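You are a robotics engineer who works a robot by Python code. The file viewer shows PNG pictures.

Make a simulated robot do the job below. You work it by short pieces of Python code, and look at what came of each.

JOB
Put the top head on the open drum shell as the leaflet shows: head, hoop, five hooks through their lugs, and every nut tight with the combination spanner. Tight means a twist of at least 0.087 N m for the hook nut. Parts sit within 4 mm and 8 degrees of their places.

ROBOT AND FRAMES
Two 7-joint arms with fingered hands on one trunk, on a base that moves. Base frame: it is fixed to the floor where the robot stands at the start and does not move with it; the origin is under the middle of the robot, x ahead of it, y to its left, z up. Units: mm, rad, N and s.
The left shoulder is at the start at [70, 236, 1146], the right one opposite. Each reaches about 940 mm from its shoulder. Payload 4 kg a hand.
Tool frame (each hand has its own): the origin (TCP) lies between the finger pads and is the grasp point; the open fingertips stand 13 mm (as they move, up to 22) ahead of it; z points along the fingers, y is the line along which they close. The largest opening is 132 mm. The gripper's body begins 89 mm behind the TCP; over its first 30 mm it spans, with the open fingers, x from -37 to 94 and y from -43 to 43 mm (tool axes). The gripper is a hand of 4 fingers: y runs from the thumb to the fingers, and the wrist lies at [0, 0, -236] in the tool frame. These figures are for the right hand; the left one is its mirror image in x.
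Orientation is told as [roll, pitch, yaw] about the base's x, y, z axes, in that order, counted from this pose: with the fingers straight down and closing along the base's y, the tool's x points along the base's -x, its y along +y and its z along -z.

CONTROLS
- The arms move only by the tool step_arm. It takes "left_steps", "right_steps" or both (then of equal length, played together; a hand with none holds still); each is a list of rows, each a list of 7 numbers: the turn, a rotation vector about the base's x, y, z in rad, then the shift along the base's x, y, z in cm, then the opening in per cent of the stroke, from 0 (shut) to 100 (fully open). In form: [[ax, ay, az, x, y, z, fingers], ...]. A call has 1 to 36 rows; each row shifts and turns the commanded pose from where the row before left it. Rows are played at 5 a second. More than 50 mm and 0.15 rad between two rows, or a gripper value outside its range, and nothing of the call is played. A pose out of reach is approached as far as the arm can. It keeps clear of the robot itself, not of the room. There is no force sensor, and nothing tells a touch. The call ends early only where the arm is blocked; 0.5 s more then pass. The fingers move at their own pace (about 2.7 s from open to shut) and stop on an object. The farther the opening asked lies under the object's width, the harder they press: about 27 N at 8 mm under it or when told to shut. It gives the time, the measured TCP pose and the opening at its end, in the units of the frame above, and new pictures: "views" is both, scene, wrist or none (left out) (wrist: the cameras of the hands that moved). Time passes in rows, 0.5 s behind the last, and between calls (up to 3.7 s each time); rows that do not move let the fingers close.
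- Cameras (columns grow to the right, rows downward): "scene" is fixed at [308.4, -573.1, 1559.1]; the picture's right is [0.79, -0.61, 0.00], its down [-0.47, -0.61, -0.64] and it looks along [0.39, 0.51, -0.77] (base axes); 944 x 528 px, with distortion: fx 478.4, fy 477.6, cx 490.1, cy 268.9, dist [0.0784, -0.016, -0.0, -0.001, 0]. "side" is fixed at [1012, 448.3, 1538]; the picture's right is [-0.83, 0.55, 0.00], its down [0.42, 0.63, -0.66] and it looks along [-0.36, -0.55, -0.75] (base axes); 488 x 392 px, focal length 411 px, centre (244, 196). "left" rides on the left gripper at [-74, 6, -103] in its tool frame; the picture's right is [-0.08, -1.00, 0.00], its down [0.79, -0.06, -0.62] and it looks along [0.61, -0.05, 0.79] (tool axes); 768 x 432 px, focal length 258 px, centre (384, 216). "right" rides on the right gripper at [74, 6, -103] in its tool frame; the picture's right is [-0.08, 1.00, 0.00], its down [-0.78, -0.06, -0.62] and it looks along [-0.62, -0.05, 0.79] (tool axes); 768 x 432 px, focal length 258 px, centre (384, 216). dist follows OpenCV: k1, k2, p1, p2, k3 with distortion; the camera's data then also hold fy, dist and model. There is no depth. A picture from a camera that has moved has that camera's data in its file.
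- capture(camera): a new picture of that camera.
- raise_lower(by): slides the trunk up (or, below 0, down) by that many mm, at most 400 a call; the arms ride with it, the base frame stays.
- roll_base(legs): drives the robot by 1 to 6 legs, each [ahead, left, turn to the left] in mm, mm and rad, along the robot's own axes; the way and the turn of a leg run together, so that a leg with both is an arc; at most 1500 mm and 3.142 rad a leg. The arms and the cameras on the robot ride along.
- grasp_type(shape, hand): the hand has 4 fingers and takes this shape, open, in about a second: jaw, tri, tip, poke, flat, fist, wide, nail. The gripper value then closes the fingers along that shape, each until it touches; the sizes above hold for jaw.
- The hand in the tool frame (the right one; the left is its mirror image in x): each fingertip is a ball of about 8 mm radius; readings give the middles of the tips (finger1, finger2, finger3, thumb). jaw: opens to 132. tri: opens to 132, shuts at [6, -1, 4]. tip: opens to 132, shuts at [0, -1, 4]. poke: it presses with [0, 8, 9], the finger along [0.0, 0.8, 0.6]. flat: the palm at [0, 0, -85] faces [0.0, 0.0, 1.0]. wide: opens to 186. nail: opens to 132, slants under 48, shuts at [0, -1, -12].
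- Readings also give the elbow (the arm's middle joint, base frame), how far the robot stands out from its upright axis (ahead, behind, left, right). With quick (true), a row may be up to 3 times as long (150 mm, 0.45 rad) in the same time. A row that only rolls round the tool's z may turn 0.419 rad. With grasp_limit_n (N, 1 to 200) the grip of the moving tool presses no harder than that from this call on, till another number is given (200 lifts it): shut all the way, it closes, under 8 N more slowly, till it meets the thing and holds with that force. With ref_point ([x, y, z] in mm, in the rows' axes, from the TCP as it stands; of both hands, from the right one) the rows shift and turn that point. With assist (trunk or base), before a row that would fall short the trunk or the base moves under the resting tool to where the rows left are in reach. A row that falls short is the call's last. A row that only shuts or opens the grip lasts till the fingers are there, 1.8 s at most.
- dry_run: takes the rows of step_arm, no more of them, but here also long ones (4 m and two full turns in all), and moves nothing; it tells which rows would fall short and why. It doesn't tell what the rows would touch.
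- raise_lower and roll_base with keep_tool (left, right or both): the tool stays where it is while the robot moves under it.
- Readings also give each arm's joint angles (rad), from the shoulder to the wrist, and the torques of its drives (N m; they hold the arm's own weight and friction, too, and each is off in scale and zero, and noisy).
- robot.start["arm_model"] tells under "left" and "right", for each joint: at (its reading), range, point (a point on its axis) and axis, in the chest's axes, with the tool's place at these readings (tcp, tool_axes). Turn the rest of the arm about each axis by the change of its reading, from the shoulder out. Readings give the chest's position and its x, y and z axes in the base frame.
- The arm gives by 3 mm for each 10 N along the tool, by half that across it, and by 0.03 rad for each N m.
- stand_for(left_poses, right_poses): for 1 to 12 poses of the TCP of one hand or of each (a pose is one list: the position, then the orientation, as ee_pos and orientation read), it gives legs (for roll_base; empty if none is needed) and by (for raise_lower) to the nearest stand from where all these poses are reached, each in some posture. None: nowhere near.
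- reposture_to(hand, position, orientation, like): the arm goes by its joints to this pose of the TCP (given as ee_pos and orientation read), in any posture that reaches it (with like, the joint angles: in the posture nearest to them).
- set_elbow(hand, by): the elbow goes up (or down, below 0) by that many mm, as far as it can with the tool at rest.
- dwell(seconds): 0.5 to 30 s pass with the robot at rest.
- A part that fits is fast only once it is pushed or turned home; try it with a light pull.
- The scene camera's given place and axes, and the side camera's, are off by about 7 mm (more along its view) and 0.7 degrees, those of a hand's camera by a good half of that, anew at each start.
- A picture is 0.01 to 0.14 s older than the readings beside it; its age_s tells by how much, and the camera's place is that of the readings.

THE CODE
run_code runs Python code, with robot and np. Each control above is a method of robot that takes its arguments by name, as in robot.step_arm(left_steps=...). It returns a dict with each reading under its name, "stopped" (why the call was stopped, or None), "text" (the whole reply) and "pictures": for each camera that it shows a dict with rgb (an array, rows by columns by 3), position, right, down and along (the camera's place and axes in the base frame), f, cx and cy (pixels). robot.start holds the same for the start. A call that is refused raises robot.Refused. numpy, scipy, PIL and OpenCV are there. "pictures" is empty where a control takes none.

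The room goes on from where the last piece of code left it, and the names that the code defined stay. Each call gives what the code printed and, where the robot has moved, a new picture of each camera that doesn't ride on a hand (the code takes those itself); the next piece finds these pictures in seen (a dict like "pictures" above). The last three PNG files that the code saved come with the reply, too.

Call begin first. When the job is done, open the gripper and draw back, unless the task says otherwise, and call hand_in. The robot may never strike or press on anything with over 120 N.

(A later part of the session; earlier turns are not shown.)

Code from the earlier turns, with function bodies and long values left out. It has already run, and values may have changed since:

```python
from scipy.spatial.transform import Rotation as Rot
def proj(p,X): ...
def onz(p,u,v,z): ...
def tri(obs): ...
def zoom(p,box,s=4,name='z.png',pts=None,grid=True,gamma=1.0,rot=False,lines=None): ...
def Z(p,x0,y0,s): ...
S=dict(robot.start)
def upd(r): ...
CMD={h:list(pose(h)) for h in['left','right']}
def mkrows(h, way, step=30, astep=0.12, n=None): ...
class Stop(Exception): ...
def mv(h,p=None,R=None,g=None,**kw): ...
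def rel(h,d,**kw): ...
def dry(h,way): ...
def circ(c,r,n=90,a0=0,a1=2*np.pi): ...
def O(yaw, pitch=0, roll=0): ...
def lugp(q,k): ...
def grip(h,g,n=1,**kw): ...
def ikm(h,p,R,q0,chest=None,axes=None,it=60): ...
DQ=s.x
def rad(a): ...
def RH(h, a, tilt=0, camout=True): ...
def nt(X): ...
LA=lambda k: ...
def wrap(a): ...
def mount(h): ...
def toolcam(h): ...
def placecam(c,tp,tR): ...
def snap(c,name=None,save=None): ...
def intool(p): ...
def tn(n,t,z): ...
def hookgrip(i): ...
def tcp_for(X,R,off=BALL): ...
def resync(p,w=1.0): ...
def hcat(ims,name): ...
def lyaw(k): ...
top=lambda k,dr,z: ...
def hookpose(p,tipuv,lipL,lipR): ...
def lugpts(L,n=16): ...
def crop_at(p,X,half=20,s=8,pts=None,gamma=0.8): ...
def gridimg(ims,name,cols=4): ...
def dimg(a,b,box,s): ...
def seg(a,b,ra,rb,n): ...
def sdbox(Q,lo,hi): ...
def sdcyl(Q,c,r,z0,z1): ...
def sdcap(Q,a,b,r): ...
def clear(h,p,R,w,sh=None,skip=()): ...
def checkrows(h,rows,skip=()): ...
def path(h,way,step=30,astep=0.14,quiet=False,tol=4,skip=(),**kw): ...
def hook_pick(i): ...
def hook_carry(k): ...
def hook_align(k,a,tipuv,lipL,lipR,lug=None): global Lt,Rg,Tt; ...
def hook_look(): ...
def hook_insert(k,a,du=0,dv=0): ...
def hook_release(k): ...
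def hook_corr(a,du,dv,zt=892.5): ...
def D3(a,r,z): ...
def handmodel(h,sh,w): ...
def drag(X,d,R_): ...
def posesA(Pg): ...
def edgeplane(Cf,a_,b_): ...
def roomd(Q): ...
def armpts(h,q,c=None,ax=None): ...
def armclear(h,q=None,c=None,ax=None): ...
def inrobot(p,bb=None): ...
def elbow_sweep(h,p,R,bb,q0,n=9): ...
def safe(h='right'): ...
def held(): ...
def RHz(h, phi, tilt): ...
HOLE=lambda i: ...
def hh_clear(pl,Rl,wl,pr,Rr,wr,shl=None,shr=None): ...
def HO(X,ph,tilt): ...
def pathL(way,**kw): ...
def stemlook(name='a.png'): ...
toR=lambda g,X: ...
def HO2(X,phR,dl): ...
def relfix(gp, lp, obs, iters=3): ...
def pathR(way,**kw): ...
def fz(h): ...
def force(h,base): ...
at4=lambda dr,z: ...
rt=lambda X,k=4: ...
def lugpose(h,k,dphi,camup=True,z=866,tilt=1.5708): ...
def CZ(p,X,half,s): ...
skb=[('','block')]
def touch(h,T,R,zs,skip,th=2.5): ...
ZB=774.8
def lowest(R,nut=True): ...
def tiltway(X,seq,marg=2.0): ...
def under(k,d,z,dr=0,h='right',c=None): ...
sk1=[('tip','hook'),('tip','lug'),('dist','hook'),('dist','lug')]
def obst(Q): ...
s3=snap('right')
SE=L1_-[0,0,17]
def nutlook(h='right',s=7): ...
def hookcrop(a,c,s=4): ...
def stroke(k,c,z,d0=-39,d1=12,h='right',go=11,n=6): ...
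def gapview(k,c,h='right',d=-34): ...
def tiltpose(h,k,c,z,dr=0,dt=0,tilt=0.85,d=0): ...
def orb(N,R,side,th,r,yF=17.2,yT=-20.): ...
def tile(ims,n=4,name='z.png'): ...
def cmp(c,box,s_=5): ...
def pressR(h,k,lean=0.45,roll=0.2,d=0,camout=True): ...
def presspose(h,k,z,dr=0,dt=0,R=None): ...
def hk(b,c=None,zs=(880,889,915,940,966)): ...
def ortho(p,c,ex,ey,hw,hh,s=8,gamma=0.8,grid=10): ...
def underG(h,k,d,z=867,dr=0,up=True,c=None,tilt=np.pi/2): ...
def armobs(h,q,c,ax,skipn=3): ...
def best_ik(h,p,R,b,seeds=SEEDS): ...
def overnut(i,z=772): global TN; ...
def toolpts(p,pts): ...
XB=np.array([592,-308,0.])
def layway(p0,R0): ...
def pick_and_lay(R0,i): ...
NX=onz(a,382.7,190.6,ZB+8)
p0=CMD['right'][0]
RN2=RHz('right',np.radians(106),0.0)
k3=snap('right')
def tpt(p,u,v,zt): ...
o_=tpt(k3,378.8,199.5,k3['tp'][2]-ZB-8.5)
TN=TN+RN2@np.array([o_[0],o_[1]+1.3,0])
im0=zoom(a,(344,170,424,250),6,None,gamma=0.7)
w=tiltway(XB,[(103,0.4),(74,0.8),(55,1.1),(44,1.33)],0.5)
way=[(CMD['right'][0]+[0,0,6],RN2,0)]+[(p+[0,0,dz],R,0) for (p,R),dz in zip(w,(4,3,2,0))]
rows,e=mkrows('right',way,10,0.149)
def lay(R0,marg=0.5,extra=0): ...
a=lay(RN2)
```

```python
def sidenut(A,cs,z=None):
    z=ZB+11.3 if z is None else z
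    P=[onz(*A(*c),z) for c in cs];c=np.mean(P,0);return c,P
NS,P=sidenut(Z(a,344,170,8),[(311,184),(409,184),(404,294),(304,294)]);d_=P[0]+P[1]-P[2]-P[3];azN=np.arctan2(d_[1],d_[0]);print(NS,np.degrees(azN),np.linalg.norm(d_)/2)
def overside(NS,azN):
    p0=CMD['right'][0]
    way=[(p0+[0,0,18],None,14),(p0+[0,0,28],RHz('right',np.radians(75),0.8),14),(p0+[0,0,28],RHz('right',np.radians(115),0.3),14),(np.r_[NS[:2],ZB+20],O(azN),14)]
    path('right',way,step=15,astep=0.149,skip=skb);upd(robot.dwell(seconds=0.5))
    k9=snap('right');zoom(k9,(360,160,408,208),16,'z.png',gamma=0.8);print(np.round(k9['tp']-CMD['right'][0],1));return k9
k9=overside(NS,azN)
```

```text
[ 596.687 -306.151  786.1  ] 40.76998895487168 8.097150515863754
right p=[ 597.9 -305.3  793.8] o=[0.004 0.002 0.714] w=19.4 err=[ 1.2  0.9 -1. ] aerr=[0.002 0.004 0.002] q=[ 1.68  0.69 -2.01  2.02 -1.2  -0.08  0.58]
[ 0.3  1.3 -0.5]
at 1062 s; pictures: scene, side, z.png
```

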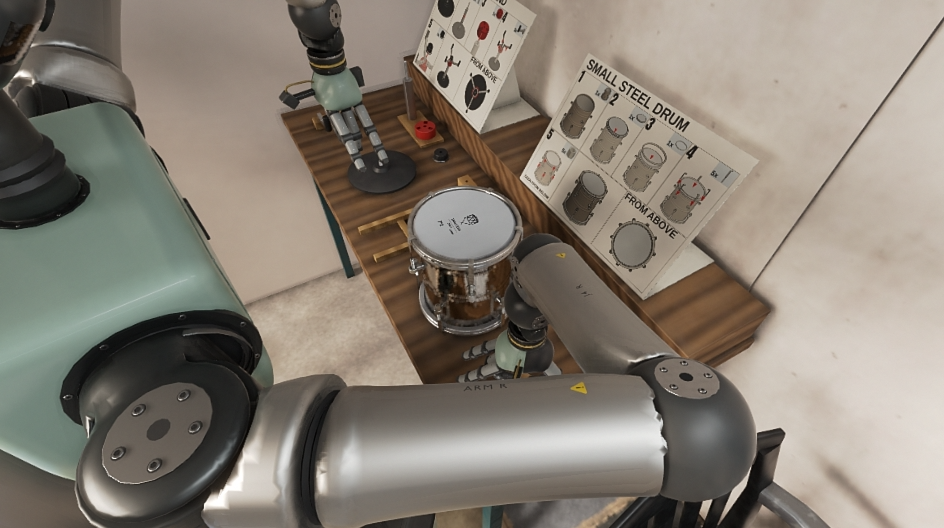

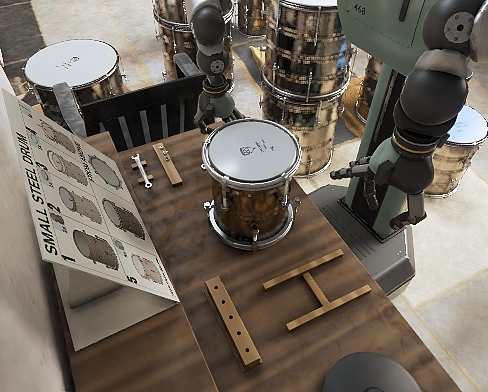

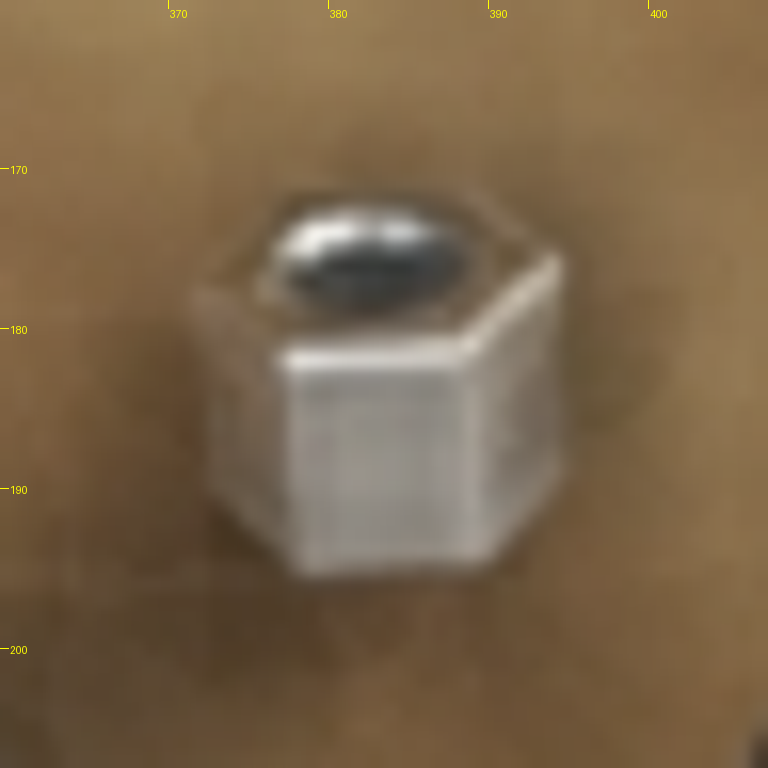

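```python
def cagepick(k9,cs,h='right',box=(360,160),s=16,zs=ZB,skip=skb):
    # cs: top-face corners: near-left, near-right, far-right, far-left (near = camera side)
    sg=1 if h=='right' else -1
    A=Z(intool(k9),*box,s);zt=k9['tp'][2]-zs-11.0;P=[onz(*A(*c),zt) for c in cs];c=np.mean(P,0)
    d1=P[0]+P[1]-P[2]-P[3];d2=(P[1]+P[2]-P[0]-P[3]);a1=np.arctan2(sg*d1[1],sg*d1[0]);a2=np.arctan2(-sg*d2[0],sg*d2[1]);an=(0.65*a1+0.35*a2)
    print('tool',np.round(c,1),np.degrees([a1,a2]),np.linalg.norm(d1)/2,np.linalg.norm(d2)/2)
    p0,R0=CMD[h];W=p0+R0@c;R=R0@Rot.from_euler('z',an).as_matrix();T=np.r_[W[:2],0]+1.2*R[:,1]-sg*1.3*R[:,0]
    a=touch(h,T,R,zs+np.array([6,2,0,-1.5,-2.5,-3.5,-4.5]),skip,2.5);ims=[zoom(a,(354,180,414,240),6,None,gamma=0.7)]
    rel(h,[0,0,1.0],quiet=True,skip=skip)
    grip(h,0,3,grasp_limit_n=5);a=snap(h);print(S[h+'_grip_width'],S[h+'_fingertips'][1::2]);ims.append(zoom(a,(354,180,414,240),6,None,gamma=0.7))
    rel(h,[0,0,8],step=2,quiet=True,skip=skip);upd(robot.dwell(seconds=4));a=snap(h);print(S[h+'_grip_width'],S[h+'_fingertips'][1::2]);ims.append(zoom(a,(354,180,414,240),6,None,gamma=0.7))
    upd(robot.dwell(seconds=4));a=snap(h);print(S[h+'_grip_width']);ims.append(zoom(a,(354,180,414,240),6,None,gamma=0.7));hcat(ims,'z.png');return a
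a=cagepick(k9,[(281,352),(470,343),(484,568),(294,577)])
```

```text
tool [ 1.6 -0.6  8.5] [1.278 0.905] 8.339830654368946 5.979360414575534
780.8 [  1.4   1.5 780.1] [-0. -0. -0.]
776.8 [  0.8   2.4 776.4] [-0.6  1.   0.5]
774.8 [  1.    1.2 773.3] [-0.  -0.6  0.9]
773.3 [  1.7   0.9 773. ] [-0.3 -0.7  4. ]
5.4 [[0.5, 9.2, -12.0], [0.2, -12.8, -13.5]]
3.8 [[-0.1, 9.0, -11.2], [-0.6, -11.9, -13.2]]
2.9
at 1076 s; pictures: scene, side, z.png
```

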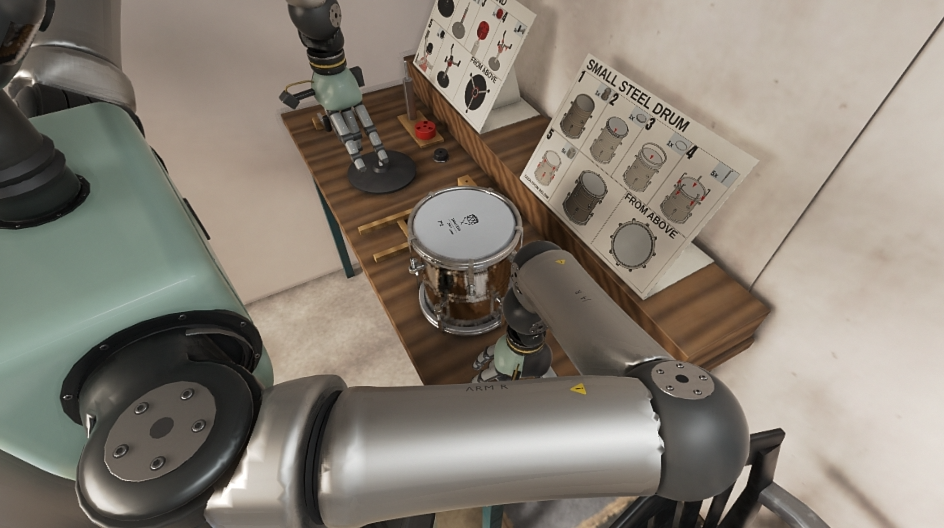

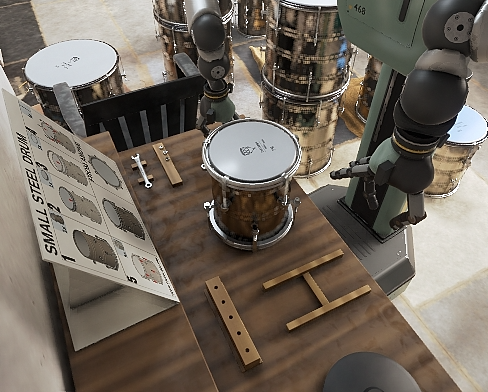

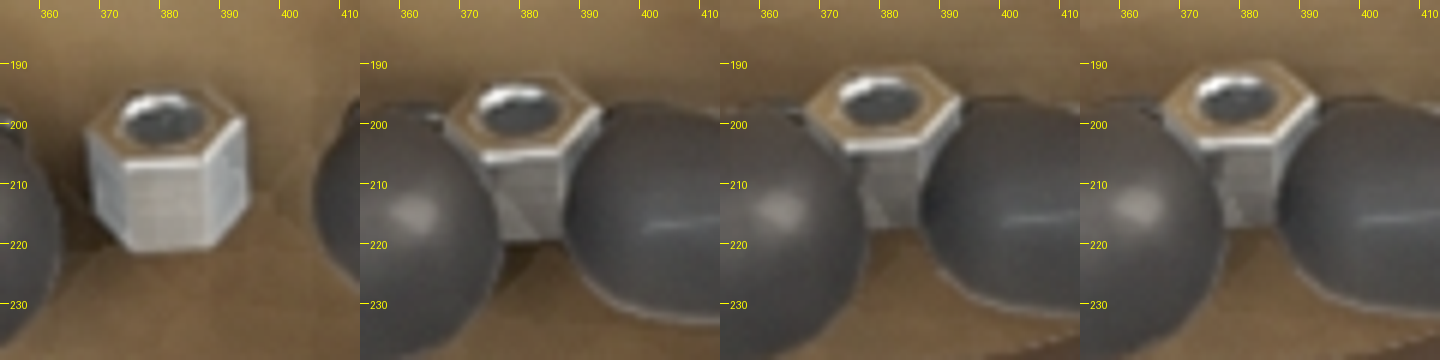

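```python
upd(robot.dwell(seconds=12));a2=snap('right');print(S['right_grip_width'])
hcat([zoom(a,(360,180,404,224),12,None,gamma=0.7),zoom(a2,(360,180,404,224),12,None,gamma=0.7)],'z.png')
NC=np.array([1.3,-1.9,-4.2])
p0=CMD['right'][0]
way2=[(p0+[0,0,35],None),(np.array([610,-305,830.]),O(-0.6)),(np.array([630,-300,840.]),RHz('right',np.radians(112),0.4)),(np.array([660,-270,850.]),RHz('right',np.radians(100),0.8)),(np.array([700,-225,858.]),RHz('right',np.radians(97),1.26)),underG('right',2,-34,862,26)]
tx=dry('right',way2);print(tx[:200]);rows,e=mkrows('right',way2,20,0.13);print(checkrows('right',rows),len(rows))
print([(d,clear('right',*underG('right',2,d,862,26),4)) for d in(-60,-50,-40,-30,-25)])
```

```text
2.9
every row is in reach
right fingertips at the last pose, as now bent (base frame): [[815.0, -147.0, 883.0], [744.0, -171.0, 860.0], [815.0, -148.0, 837.0], [723.0, -175.0, 860.0]]
(11.7, 'wrist', 'shelf', 29) 30
[(-60, (14.5, 'thumb', 'low1')), (-50, (20.9, 'thumb', 'low1')), (-40, (23.8, 'thumbtip', 'lug2')), (-30, (-5.8, 'wrist', 'shelf')), (-25, (-22.3, 'wrist', 'shelf'))]
at 1088 s; pictures: scene, side, z.png
```

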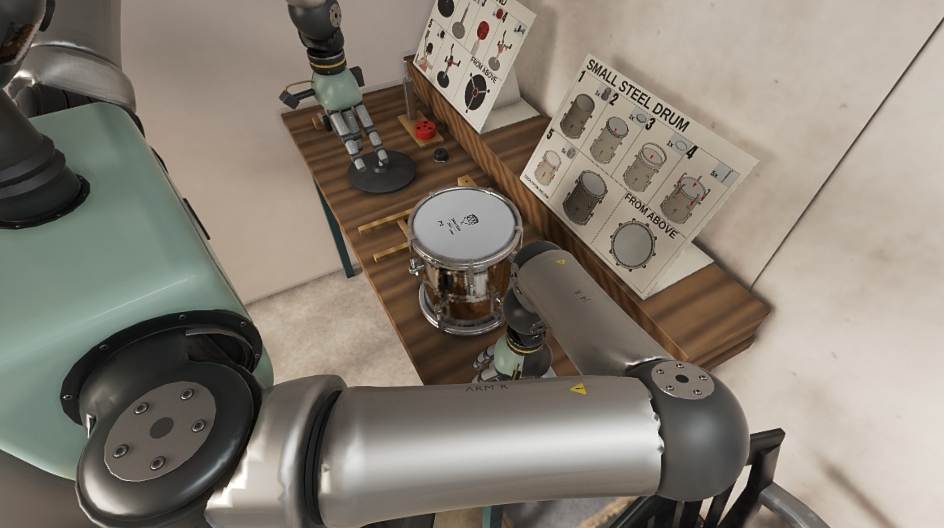

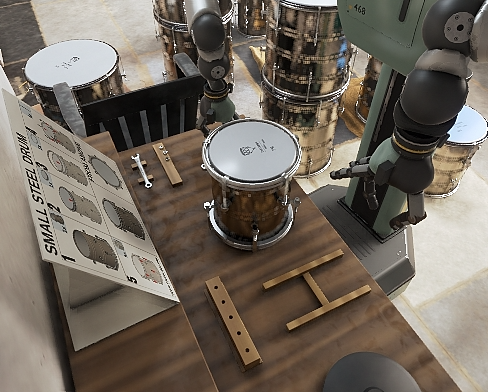

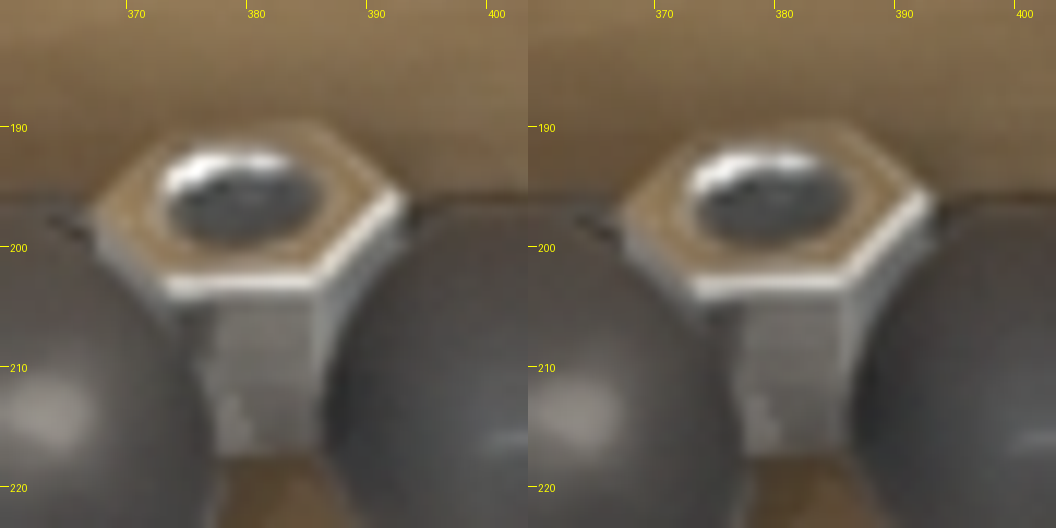

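```python
def nutin(a,u,v,zt=-4.2):
    X=tpt(a,u,v,zt);return X-[4*np.sign(X[0]),0,0]
print(nutin(a2,380.5,197.3));NC=nutin(a2,379.6,195.8);print(NC)
way2=[(p0+[0,0,35],None),(np.array([610,-305,830.]),O(-0.6)),(np.array([630,-300,840.]),RHz('right',np.radians(112),0.4)),(np.array([660,-270,850.]),RHz('right',np.radians(100),0.8)),(np.array([700,-225,858.]),RHz('right',np.radians(94),1.26)),underG('right',2,-38,862,26)]
path('right',way2,step=20,astep=0.13);upd(robot.dwell(seconds=0.5));print(S['right_grip_width'],S['right_elbow'],armobs('right',S['right_joint angles'],None,None))
s1=snap('right',save='r.png')
mv('right',*underG('right',2,-56,862,26),step=10,astep=0.1,quiet=True);upd(robot.dwell(seconds=0.5));s2=snap('right')
mv('right',*underG('right',2,-40,835,26),step=10,astep=0.1,quiet=True);upd(robot.dwell(seconds=0.5));s3=snap('right')
SE=lugp(DQ,2)-[0,0,17];print([np.round(s['tp']-underG('right',2,d,z,26)[0],1) for s,d,z in[(s1,-38,862),(s2,-56,862),(s3,-40,835)]])
hcat([crop_at(s,SE,20,12,pts=[SE],gamma=0.7) for s in(s1,s2,s3)],'z.png')
```

```text
[ 0.92  -1.657 -4.2  ]
[ 1.771 -2.    -4.2  ]
right p=[ 733.8 -163.6  860.6] o=[-2.211  1.568  2.583] w=2.9 err=[ 2.1 -1.5  0.4] aerr=[ 0.001  0.002 -0.002] q=[ 0.97  0.65 -1.42  1.15 -0.37  1.12  2.3 ]
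2.9 [468.9, -539.1, 1028.8] (50, 'nut2', 20)
REFUSED clearance (0.2, 'box', 'nutrest', 2)
Traceback (most recent call last):
  File "code256", line 8, in <module>
    mv('right',*underG('right',2,-40,835,26),step=10,astep=0.1,quiet=True);upd(robot.dwell(seconds=0.5));s3=snap('right')
    ~~^^^^^^^^^^^^^^^^^^^^^^^^^^^^^^^^^^^^^^^^^^^^^^^^^^^^^^^^^^^^^^^^^^^^
  File "code5", line 65, in mv
    def mv(h,p=None,R=None,g=None,**kw): return path(h,[(p,R,g)],**kw)
                                                ~~~~^^^^^^^^^^^^^^^^^^
  File "code63", line 67, in path
    if c[0]<tol:print('REFUSED clearance',c);raise Stop()
                                             ^^^^^^^^^^^^
Stop
at 1097 s; pictures: scene, side, r.png
```

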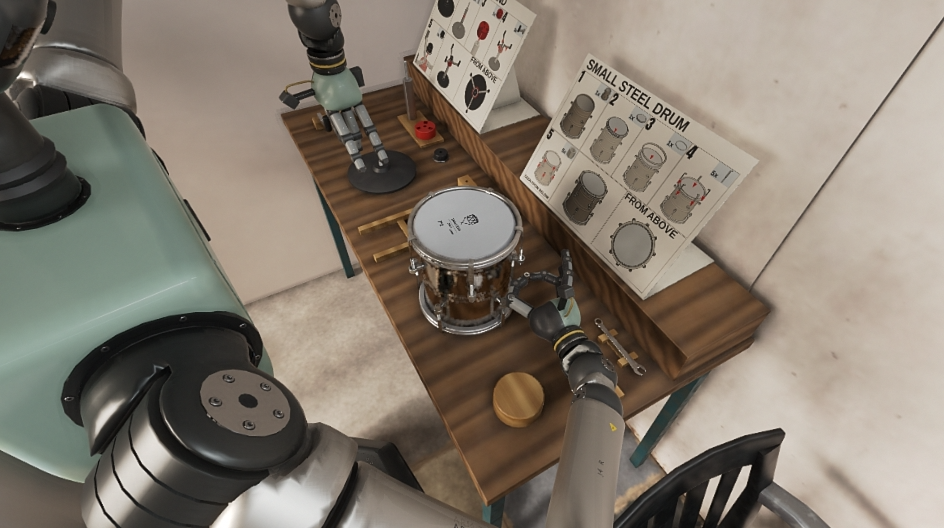

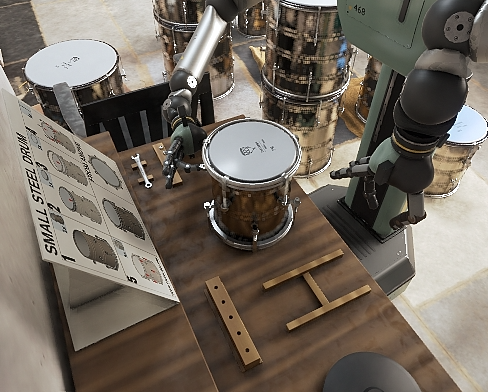

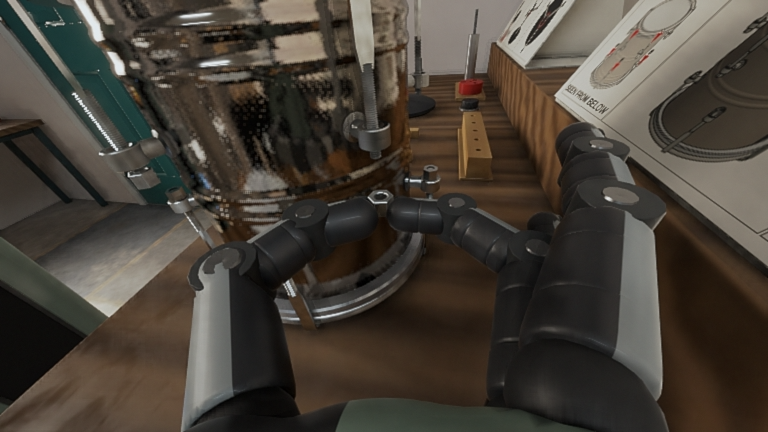

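```python
def snapc(h):
    a=snap(h);p=placecam(toolcam(h),CMD[h][0].copy(),CMD[h][1].copy());p.update(rgb=a['rgb'],tp=CMD[h][0].copy(),tR=CMD[h][1].copy(),hand=h,meas=a,tips=a['tips']);return p
def stemviews(h,k,d,views=((26,895),(45,850),(26,850),(9,858))):
    V=[]
    for dr,z in views:
        mv(h,*underG2(h,k,d,z,dr),step=10,astep=0.1,quiet=True,skip=sk1);upd(robot.dwell(seconds=0.5));V.append(snapc(h));print(np.round(V[-1]['meas']['tp']-V[-1]['tp'],1),S[h+'_grip_width'])
    SE=lugp(DQ,k)-[0,0,17];hcat([crop_at(s,SE,18,10,pts=[SE],gamma=0.7) for s in V],'z.png');return V,SE
def underG2(h,k,d,z=867,dr=0,c=None):
    a_=LA(k)+np.radians(d);R=RH(h,a_,np.pi/2,camout=False);X=np.r_[(lugp(DQ,k) if c is None else c)[:2],z]+dr*rad(a_);return X-R@NC,R
V,SE=stemviews('right',2,-41)
```

```text
[0.9 0.6 0. ] 2.9
[ 0.8  1.8 -1.9] 2.9
[ 1.   2.8 -1.1] 2.9
[-0.1  1.4  0.1] 2.9
at 1103 s; pictures: scene, side, z.png
```

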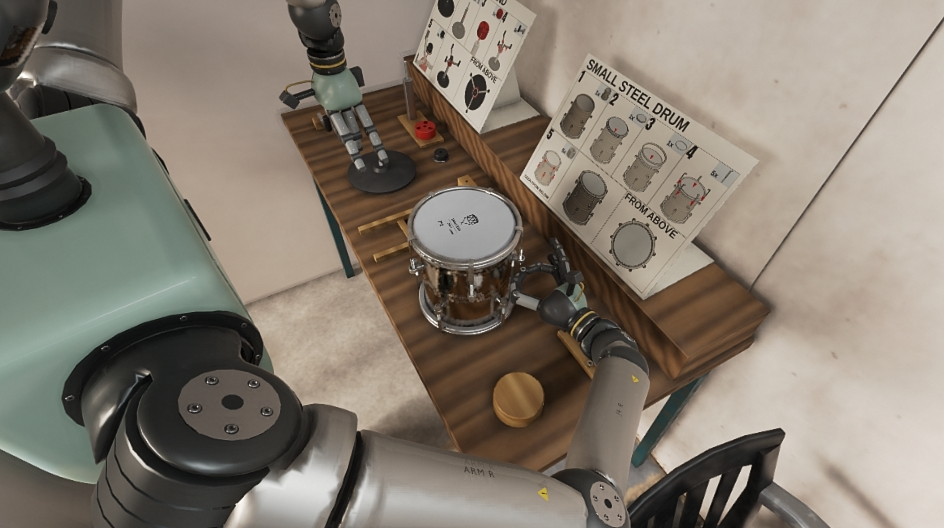

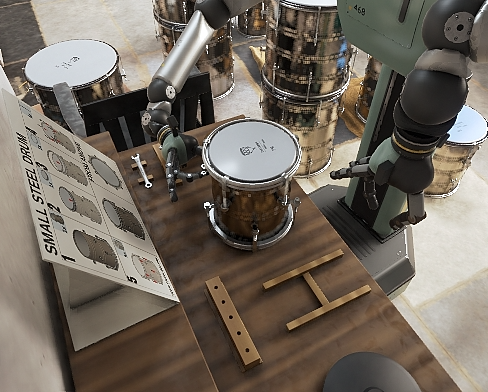

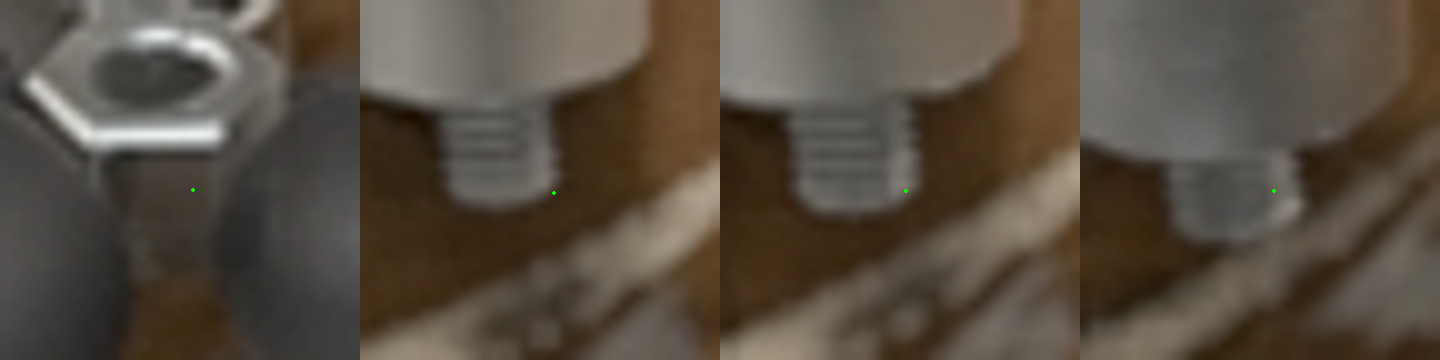

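```python
obs=[CZ(V[1],SE,18,10)(139,196),CZ(V[2],SE,18,10)(136,200),CZ(V[3],SE,18,10)(155,219)]
X,e=tri(obs);print(X,e,X-lugp(DQ,2),rt(X,2))
for o in obs:print(np.round(onz(*o,872.3)-lugp(DQ,2),1))
L=lugp(DQ,2)
hcat([crop_at(s,L,18,10,pts=circ(L,8.2,16),gamma=0.7) for s in V],'z.png')
```

```text
[ 726.087 -147.288  875.315] [array([ 1.1, -0.1]), array([0.1, 0.1]), array([-1.4,  0. ])] [ -1.759  -6.755 -14.785] [  3.8  -5.9 875.3]
[ -3.3   2.5 -17.8]
[ -2.7   1.4 -17.8]
[ -1.8  -1.  -17.8]
at 1103 s; pictures: z.png
```

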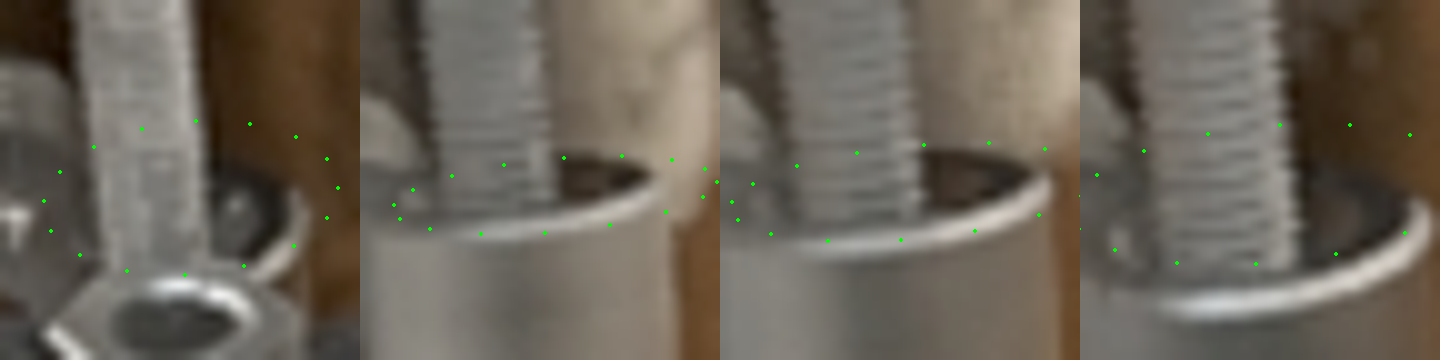

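```python
obsm=[(o[0]['meas'],o[1],o[2]) for o in obs]
X,e=tri(obsm);print(X,e,X-lugp(DQ,2))
for o in obsm:print(np.round(onz(*o,872.1)-lugp(DQ,2),1))
hcat([crop_at(s['meas'],L,24,7.5,pts=circ(L-[0,0,1.4],8.2,16),gamma=0.7) for s in V],'z.png')
sd=snap('side');sc=snap('scene');hcat([crop_at(sc,SE,20,16),crop_at(sd,SE,20,16)],'y.png')
```

```text
[ 725.926 -137.206  870.972] [array([ 0.3, -0.6]), array([-0.8,  1. ]), array([ 0.4, -0.3])] [ -1.92    3.327 -19.128]
[ -1.7  -1.1 -18. ]
[ -1.3   1.6 -18. ]
[ -1.9   0.9 -18. ]
at 1103 s; pictures: z.png, y.png
```

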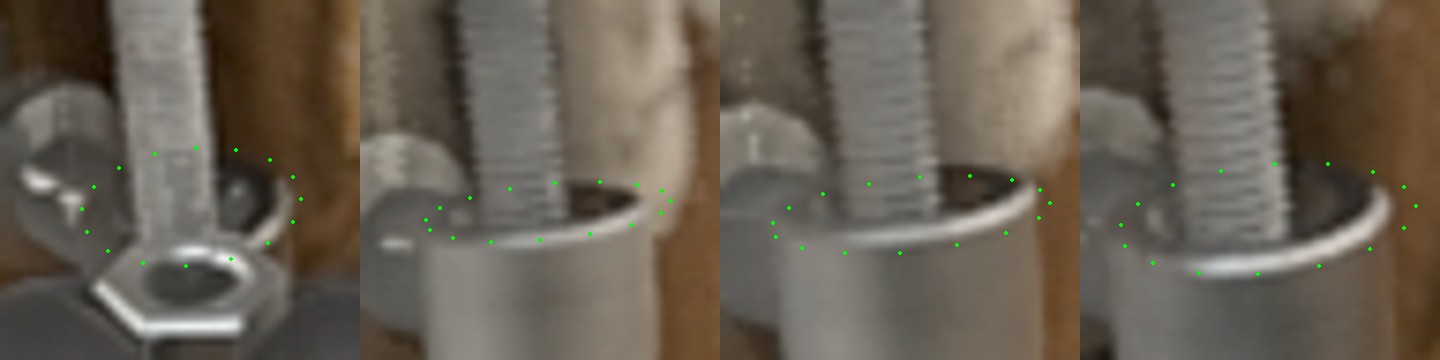

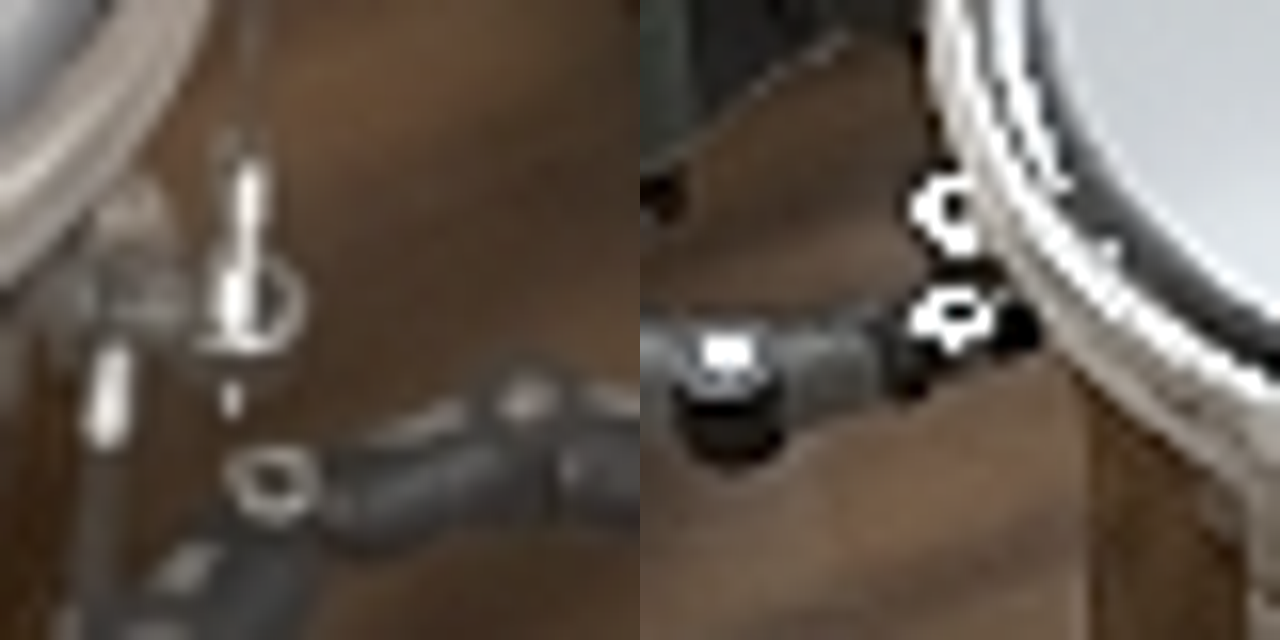

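```python
SE2=np.r_[L[:2]+[-2.0,-1.0],872.5]
def rise(h,k,d,c,gs,dr=0):
    ims=[]
    for g_ in gs:
        mv(h,*underG2(h,k,d,c[2]-4-g_,dr,c=c),step=3,quiet=True,skip=sk1,tol=2);a=snap(h);print(g_,np.round(a['tp']-CMD[h][0],1),S[h+'_grip_width'])
        ims.append(zoom(a,(360,160,404,215),7,None,gamma=0.7) if h=='right' else zoom(a,(364,160,408,215),7,None,gamma=0.7))
    hcat(ims,'z.png');return a
a=rise('right',2,-41,SE2,(7,4,2,1))
sc=snap('scene');crop_at(sc,SE,14,24).save('y.png')
```

```text
7 [-0.5  1.4  0.1] 2.9
4 [ 0.9  1.4 -0.6] 2.9
2 [ 0.6  1.2 -0.9] 2.9
1 [1.5 2.4 0.2] 2.9
at 1106 s; pictures: scene, side, z.png, y.png
```

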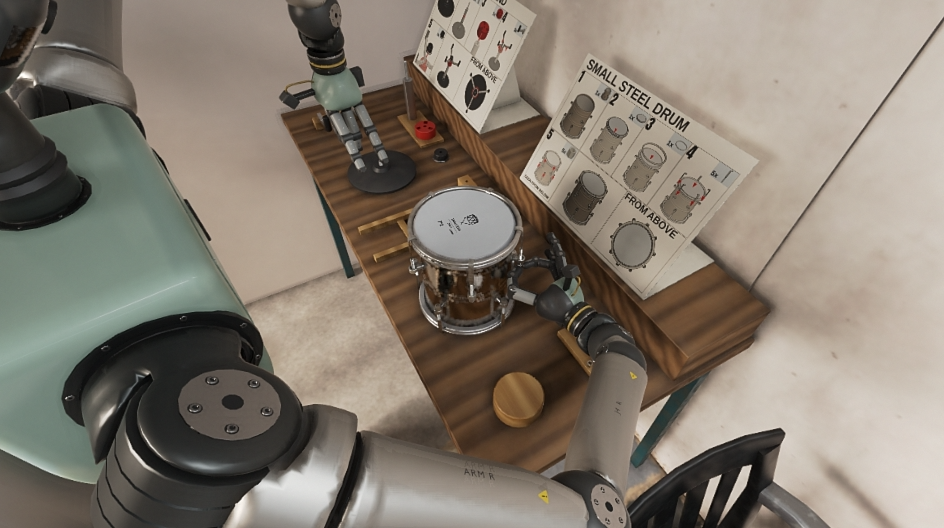

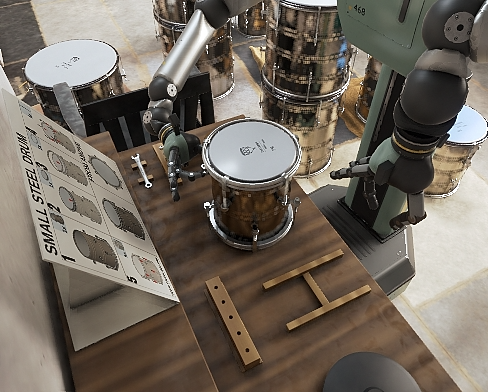

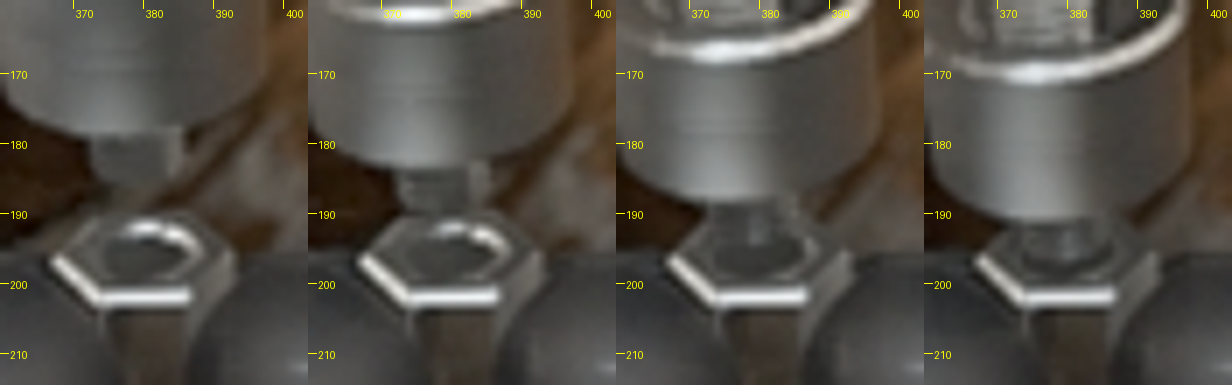

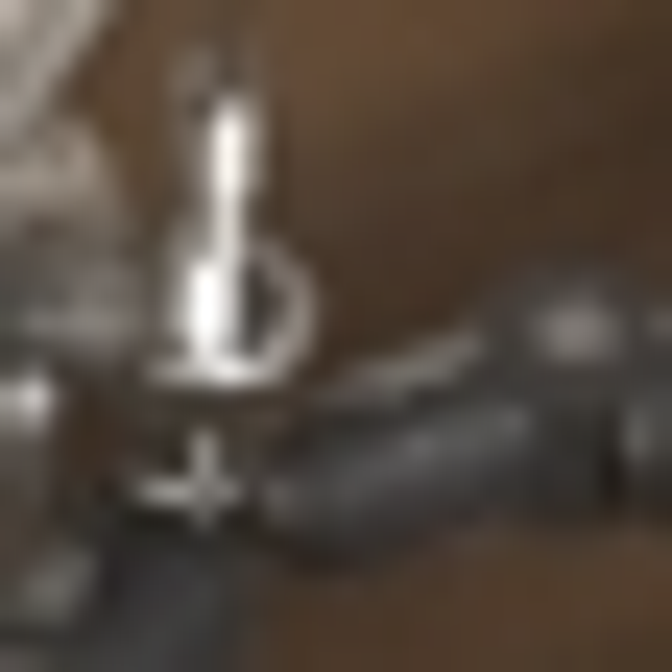

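```python
h0=hookcrop(a,SE2)
a=rise('right',2,-41,SE2,(0,-1,-2));h1=hookcrop(a,SE2)
def hookfull(a,c):
    u,v=proj(a,np.r_[c[:2],900])[0];return zoom(a,(u-30,max(0,v-100),u+30,v+80),5,None,gamma=0.7)
hcat([h0,h1],'y.png')
```

```text
0 [ 0.6  1.7 -0.6] 2.9
-1 [ 0.8  1.7 -0.6] 2.9
-2 [-0.3  1.  -0.1] 2.9
at 1108 s; pictures: scene, side, z.png, y.png
```

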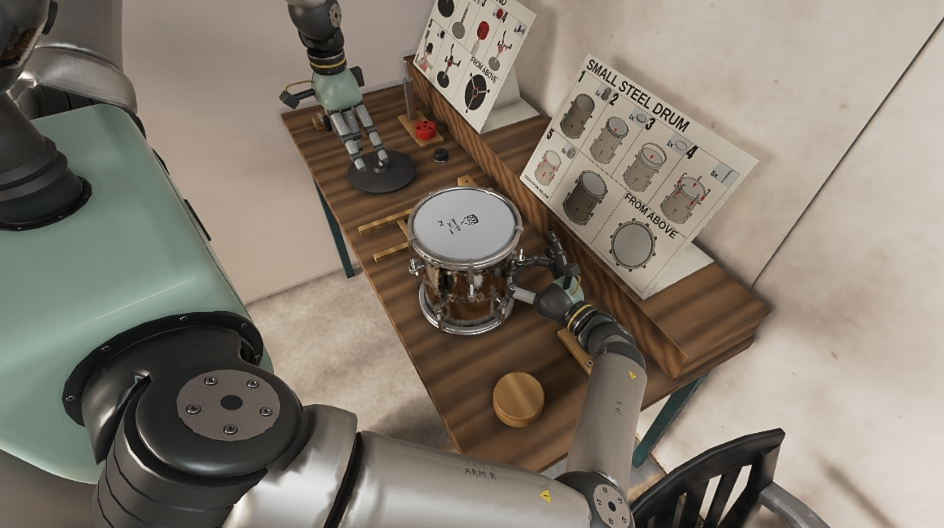

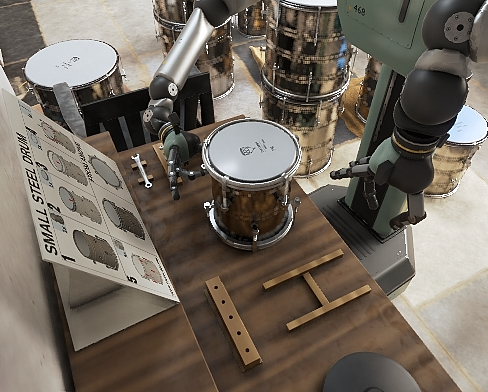

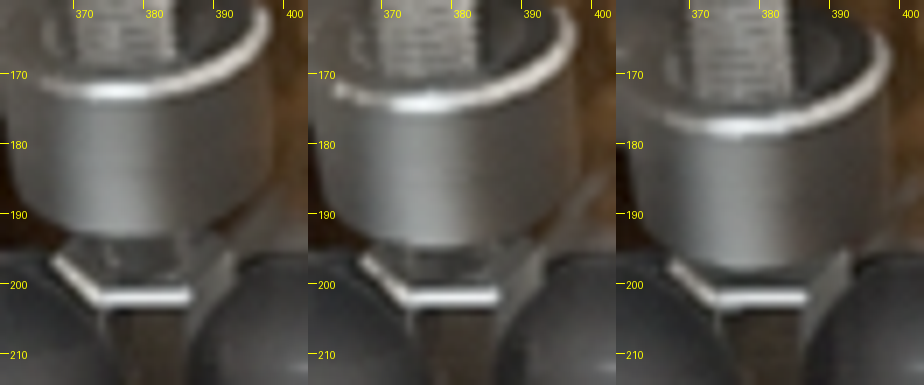

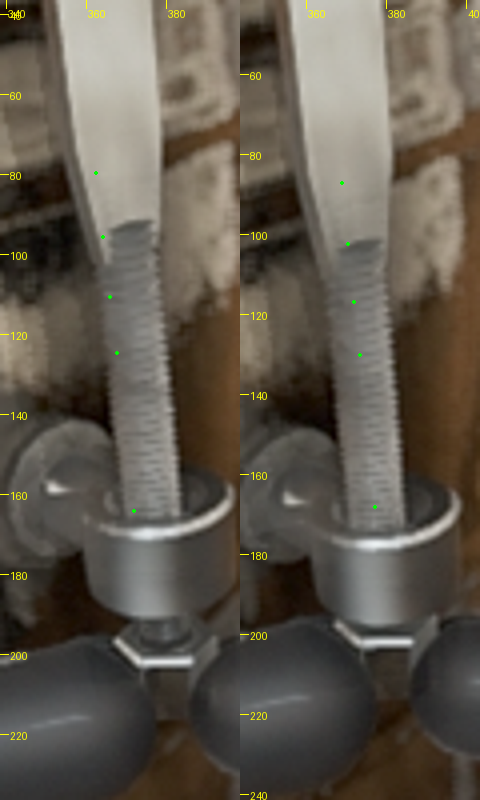

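```python
def pulltest(h,k,d,c,g0,dzs=(1.5,3,4.5)):
    ims=[];base=None
    for dz in (0.3,)+tuple(dzs):
        mv(h,*underG2(h,k,d,c[2]-4-g0-dz,0,c=c),step=2,quiet=True,skip=sk1,tol=1);a=snap(h)
        if base is None:base=fz(h)[1]
        F=force(h,base);print(dz,np.round(a['tp']-CMD[h][0],1),S[h+'_grip_width'],F)
        ims.append(zoom(a,(360,160,408,215),7,None,gamma=0.7))
        if F[2]>3.5:break
    hcat(ims,'z.png');return a
a=pulltest('right',2,-41,SE2,-2)
```

```text
0.3 [ 0.1  0.6 -0.1] 2.5 [-0. -0. -0.]
1.5 [-0.9  1.4 -0.5] 2.5 [0.5 0.6 1.8]
3 [ 0.4  1.8 -0.7] 2.5 [ 0.1 -1.  -0.8]
4.5 [-0.1  2.4 -1.2] 2.5 [-0.2 -0.8 -0.5]
at 1110 s; pictures: scene, side, z.png
```

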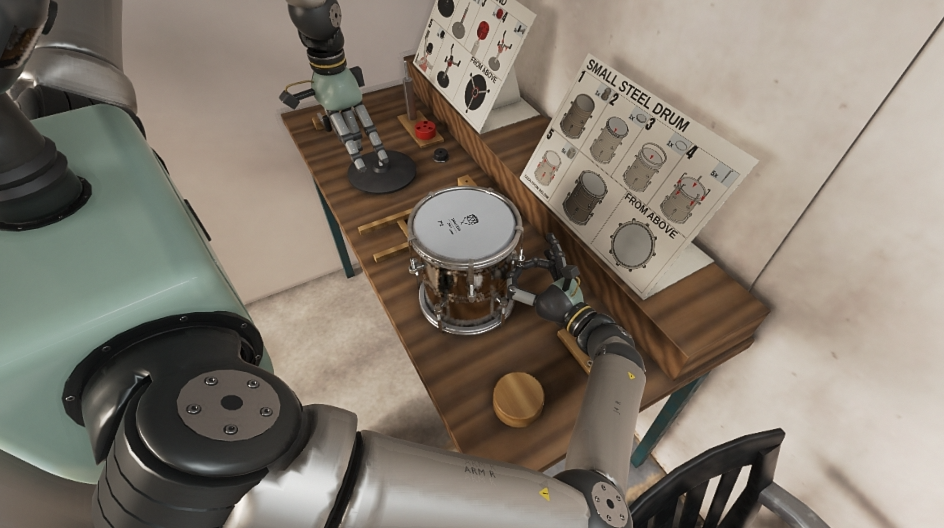

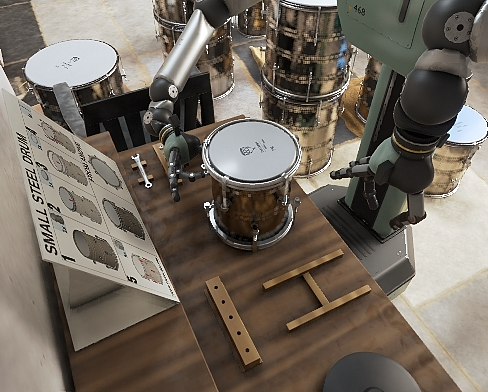

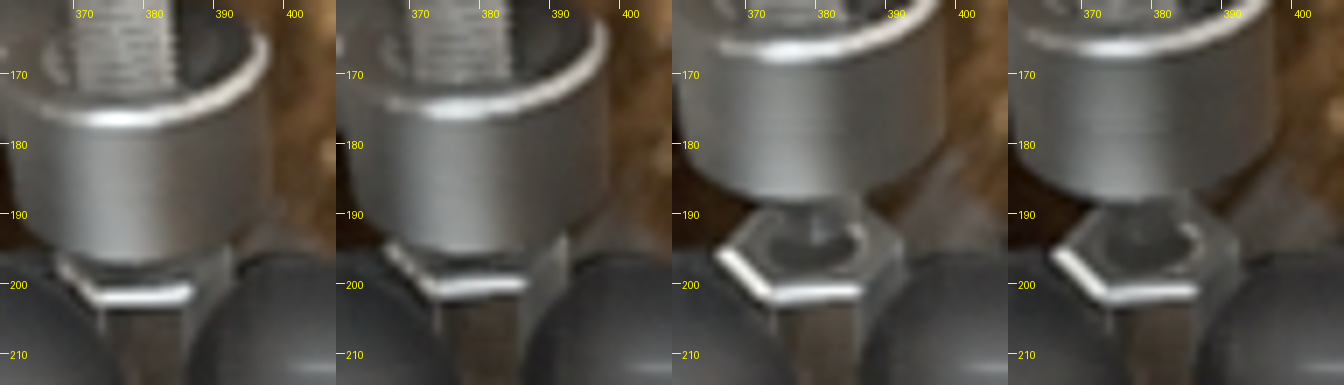

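```python
NC=nutin(a,378.8,194.7);print(NC)
def underG2(h,k,d,z=867,dr=0,c=None,up=0):
    a_=LA(k)+np.radians(d);R=RH(h,a_,np.pi/2-np.radians(up),camout=False);X=np.r_[(lugp(DQ,k) if c is None else c)[:2],z]+dr*rad(a_);return X-R@NC,R
q=np.array(S['right_joint angles'])
for d,up in[(-48,0),(-45,0),(-35,0),(-30,2),(-25,5),(-20,6),(-15,6),(-10,7),(-5,8)]:
    p,R=underG2('right',2,d,870.5,0,SE2,up);q,m,j=ikm('right',p,R,q);print(d,up,clear('right',p,R,3,skip=sk1),clear('right',p,R,13,skip=sk1),round(m,2),j,armobs('right',q,None,None),np.round(q,2))
```

```text
[ 2.394 -2.313 -4.2  ]
-48 0 (2.5, 'thumbdist', 'shell') (0.7, 'thumbdist', 'shell') 0.62 7 (51, 'low1', 24) [ 0.83  0.72 -1.28  1.37 -0.26  0.84  2.38]
-45 0 (4.2, 'thumbdist', 'shell') (2.5, 'thumbdist', 'shell') 0.63 7 (54, 'low1', 24) [ 0.87  0.69 -1.31  1.32 -0.29  0.91  2.37]
-35 0 (9.2, 'thumbdist', 'shell') (7.5, 'thumbdist', 'shell') 0.7 7 (52, 'shelf', 20) [ 1.01  0.59 -1.45  1.11 -0.39  1.14  2.3 ]
-30 2 (10.8, 'thumbtip', 'shell') (8.9, 'thumbtip', 'shell') 0.73 7 (41, 'shelf', 20) [ 1.1   0.53 -1.56  1.02 -0.43  1.24  2.27]
-25 5 (11.8, 'wrist', 'shelf') (10.3, 'thumbtip', 'shell') 0.68 6 (33, 'shelf', 20) [ 1.19  0.47 -1.69  0.93 -0.45  1.33  2.25]
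-20 6 (11.1, 'wrist', 'shelf') (11.1, 'wrist', 'shelf') 0.55 6 (25, 'shelf', 20) [ 1.24  0.39 -1.81  0.81 -0.44  1.46  2.24]
-15 6 (7.8, 'body', 'leaflet') (7.8, 'body', 'leaflet') 0.39 6 (16, 'shelf', 20) [ 1.26  0.29 -1.91  0.66 -0.39  1.61  2.25]
-10 7 (-7.9, 'wrist', 'leaflet') (-7.9, 'wrist', 'leaflet') 0.26 6 (11, 'leaflet', 20) [ 1.26  0.2  -1.99  0.51 -0.21  1.74  2.39]
-5 8 (-27.1, 'wrist', 'leaflet') (-27.1, 'wrist', 'leaflet') 0.05 6 (5, 'leaflet', 20) [ 1.18  0.04 -2.01  0.18 -0.    1.96  2.57]
at 1110 s; pictures: none, as the robot has not moved
```

```python
mv('right',*underG2('right',2,-47,SE2[2]-4-4,0,c=SE2),step=3,astep=0.05,quiet=True,skip=sk1,tol=1)
def rise(h,k,d,c,gs,dr=0):
    ims=[];base=None
    for g_ in gs:
        mv(h,*underG2(h,k,d,c[2]-4-g_,dr,c=c),step=3,quiet=True,skip=sk1,tol=1);a=snap(h)
        if base is None:base=fz(h)[1]
        print(g_,np.round(a['tp']-CMD[h][0],1),S[h+'_grip_width'],force(h,base))
        ims.append(zoom(a,(360,160,404,215),7,None,gamma=0.7) if h=='right' else zoom(a,(364,160,408,215),7,None,gamma=0.7))
    hcat(ims,'z.png');return a
a=rise('right',2,-47,SE2,(4,2.5,1.5))
```

```text
4 [ 0.   1.6 -1. ] 2.5 [-0. -0. -0.]
2.5 [ 0.3  0.6 -0.9] 2.5 [ 0.9 -0.  -1.9]
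1.5 [ 0.3  0.7 -1.8] 3.1 [ 0.9 -0.5 -1.2]
at 1112 s; pictures: scene, side, z.png
```

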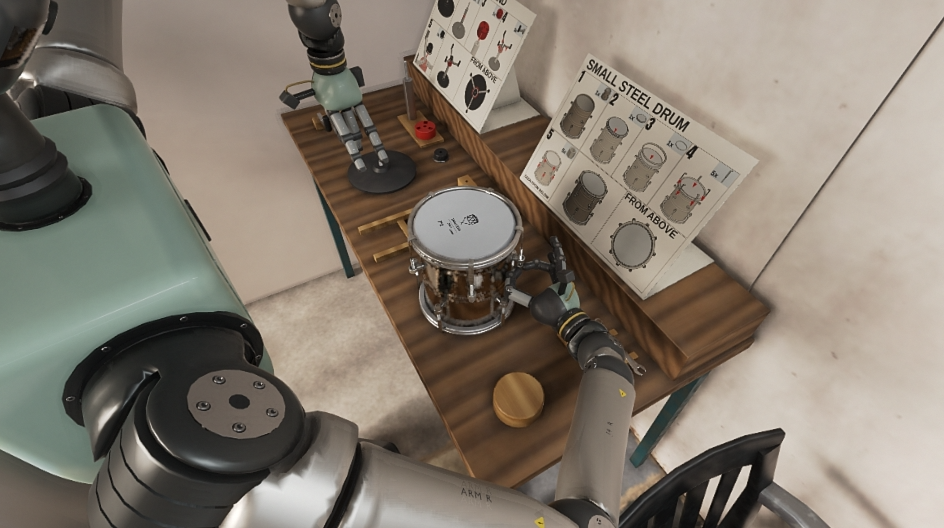

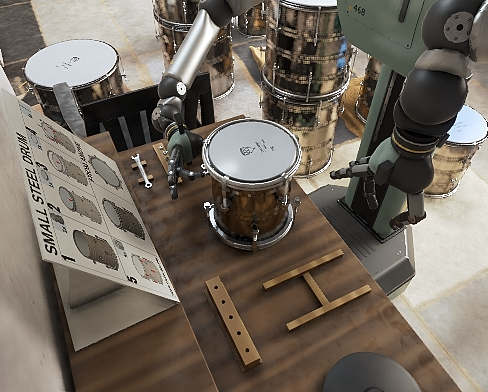

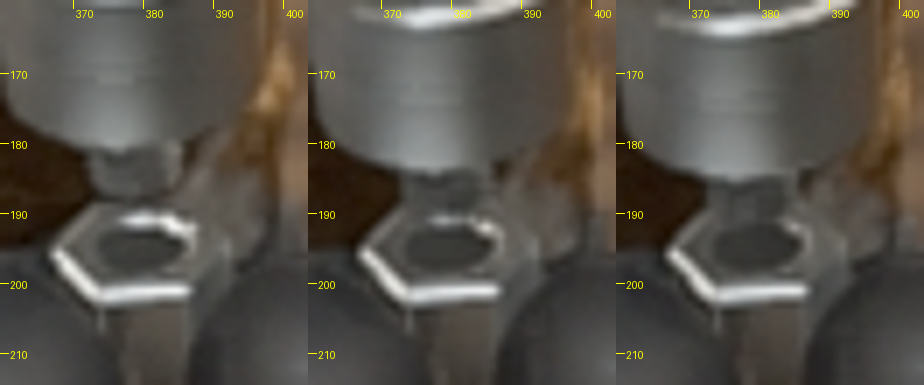

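```python
c2=SE2+[0,0.7,1.0]
a=rise('right',2,-47,c2,(1,0,-1,-2,-3));hookcrop(a,c2).save('y.png')
```

```text
1 [ 0.7  0.2 -0.1] 3.1 [-0. -0. -0.]
0 [ 0.7  0.2 -1. ] 3.1 [-1.1 -1.4  0.8]
-1 [ 0.5  1.9 -1. ] 3.1 [-0.6 -0.8 -0.1]
-2 [ 1.   0.2 -1.4] 3.1 [-2.3 -2.3  0. ]
-3 [ 1.6  1.1 -0.1] 3.1 [0.3 0.7 0.4]
at 1114 s; pictures: scene, side, z.png, y.png
```

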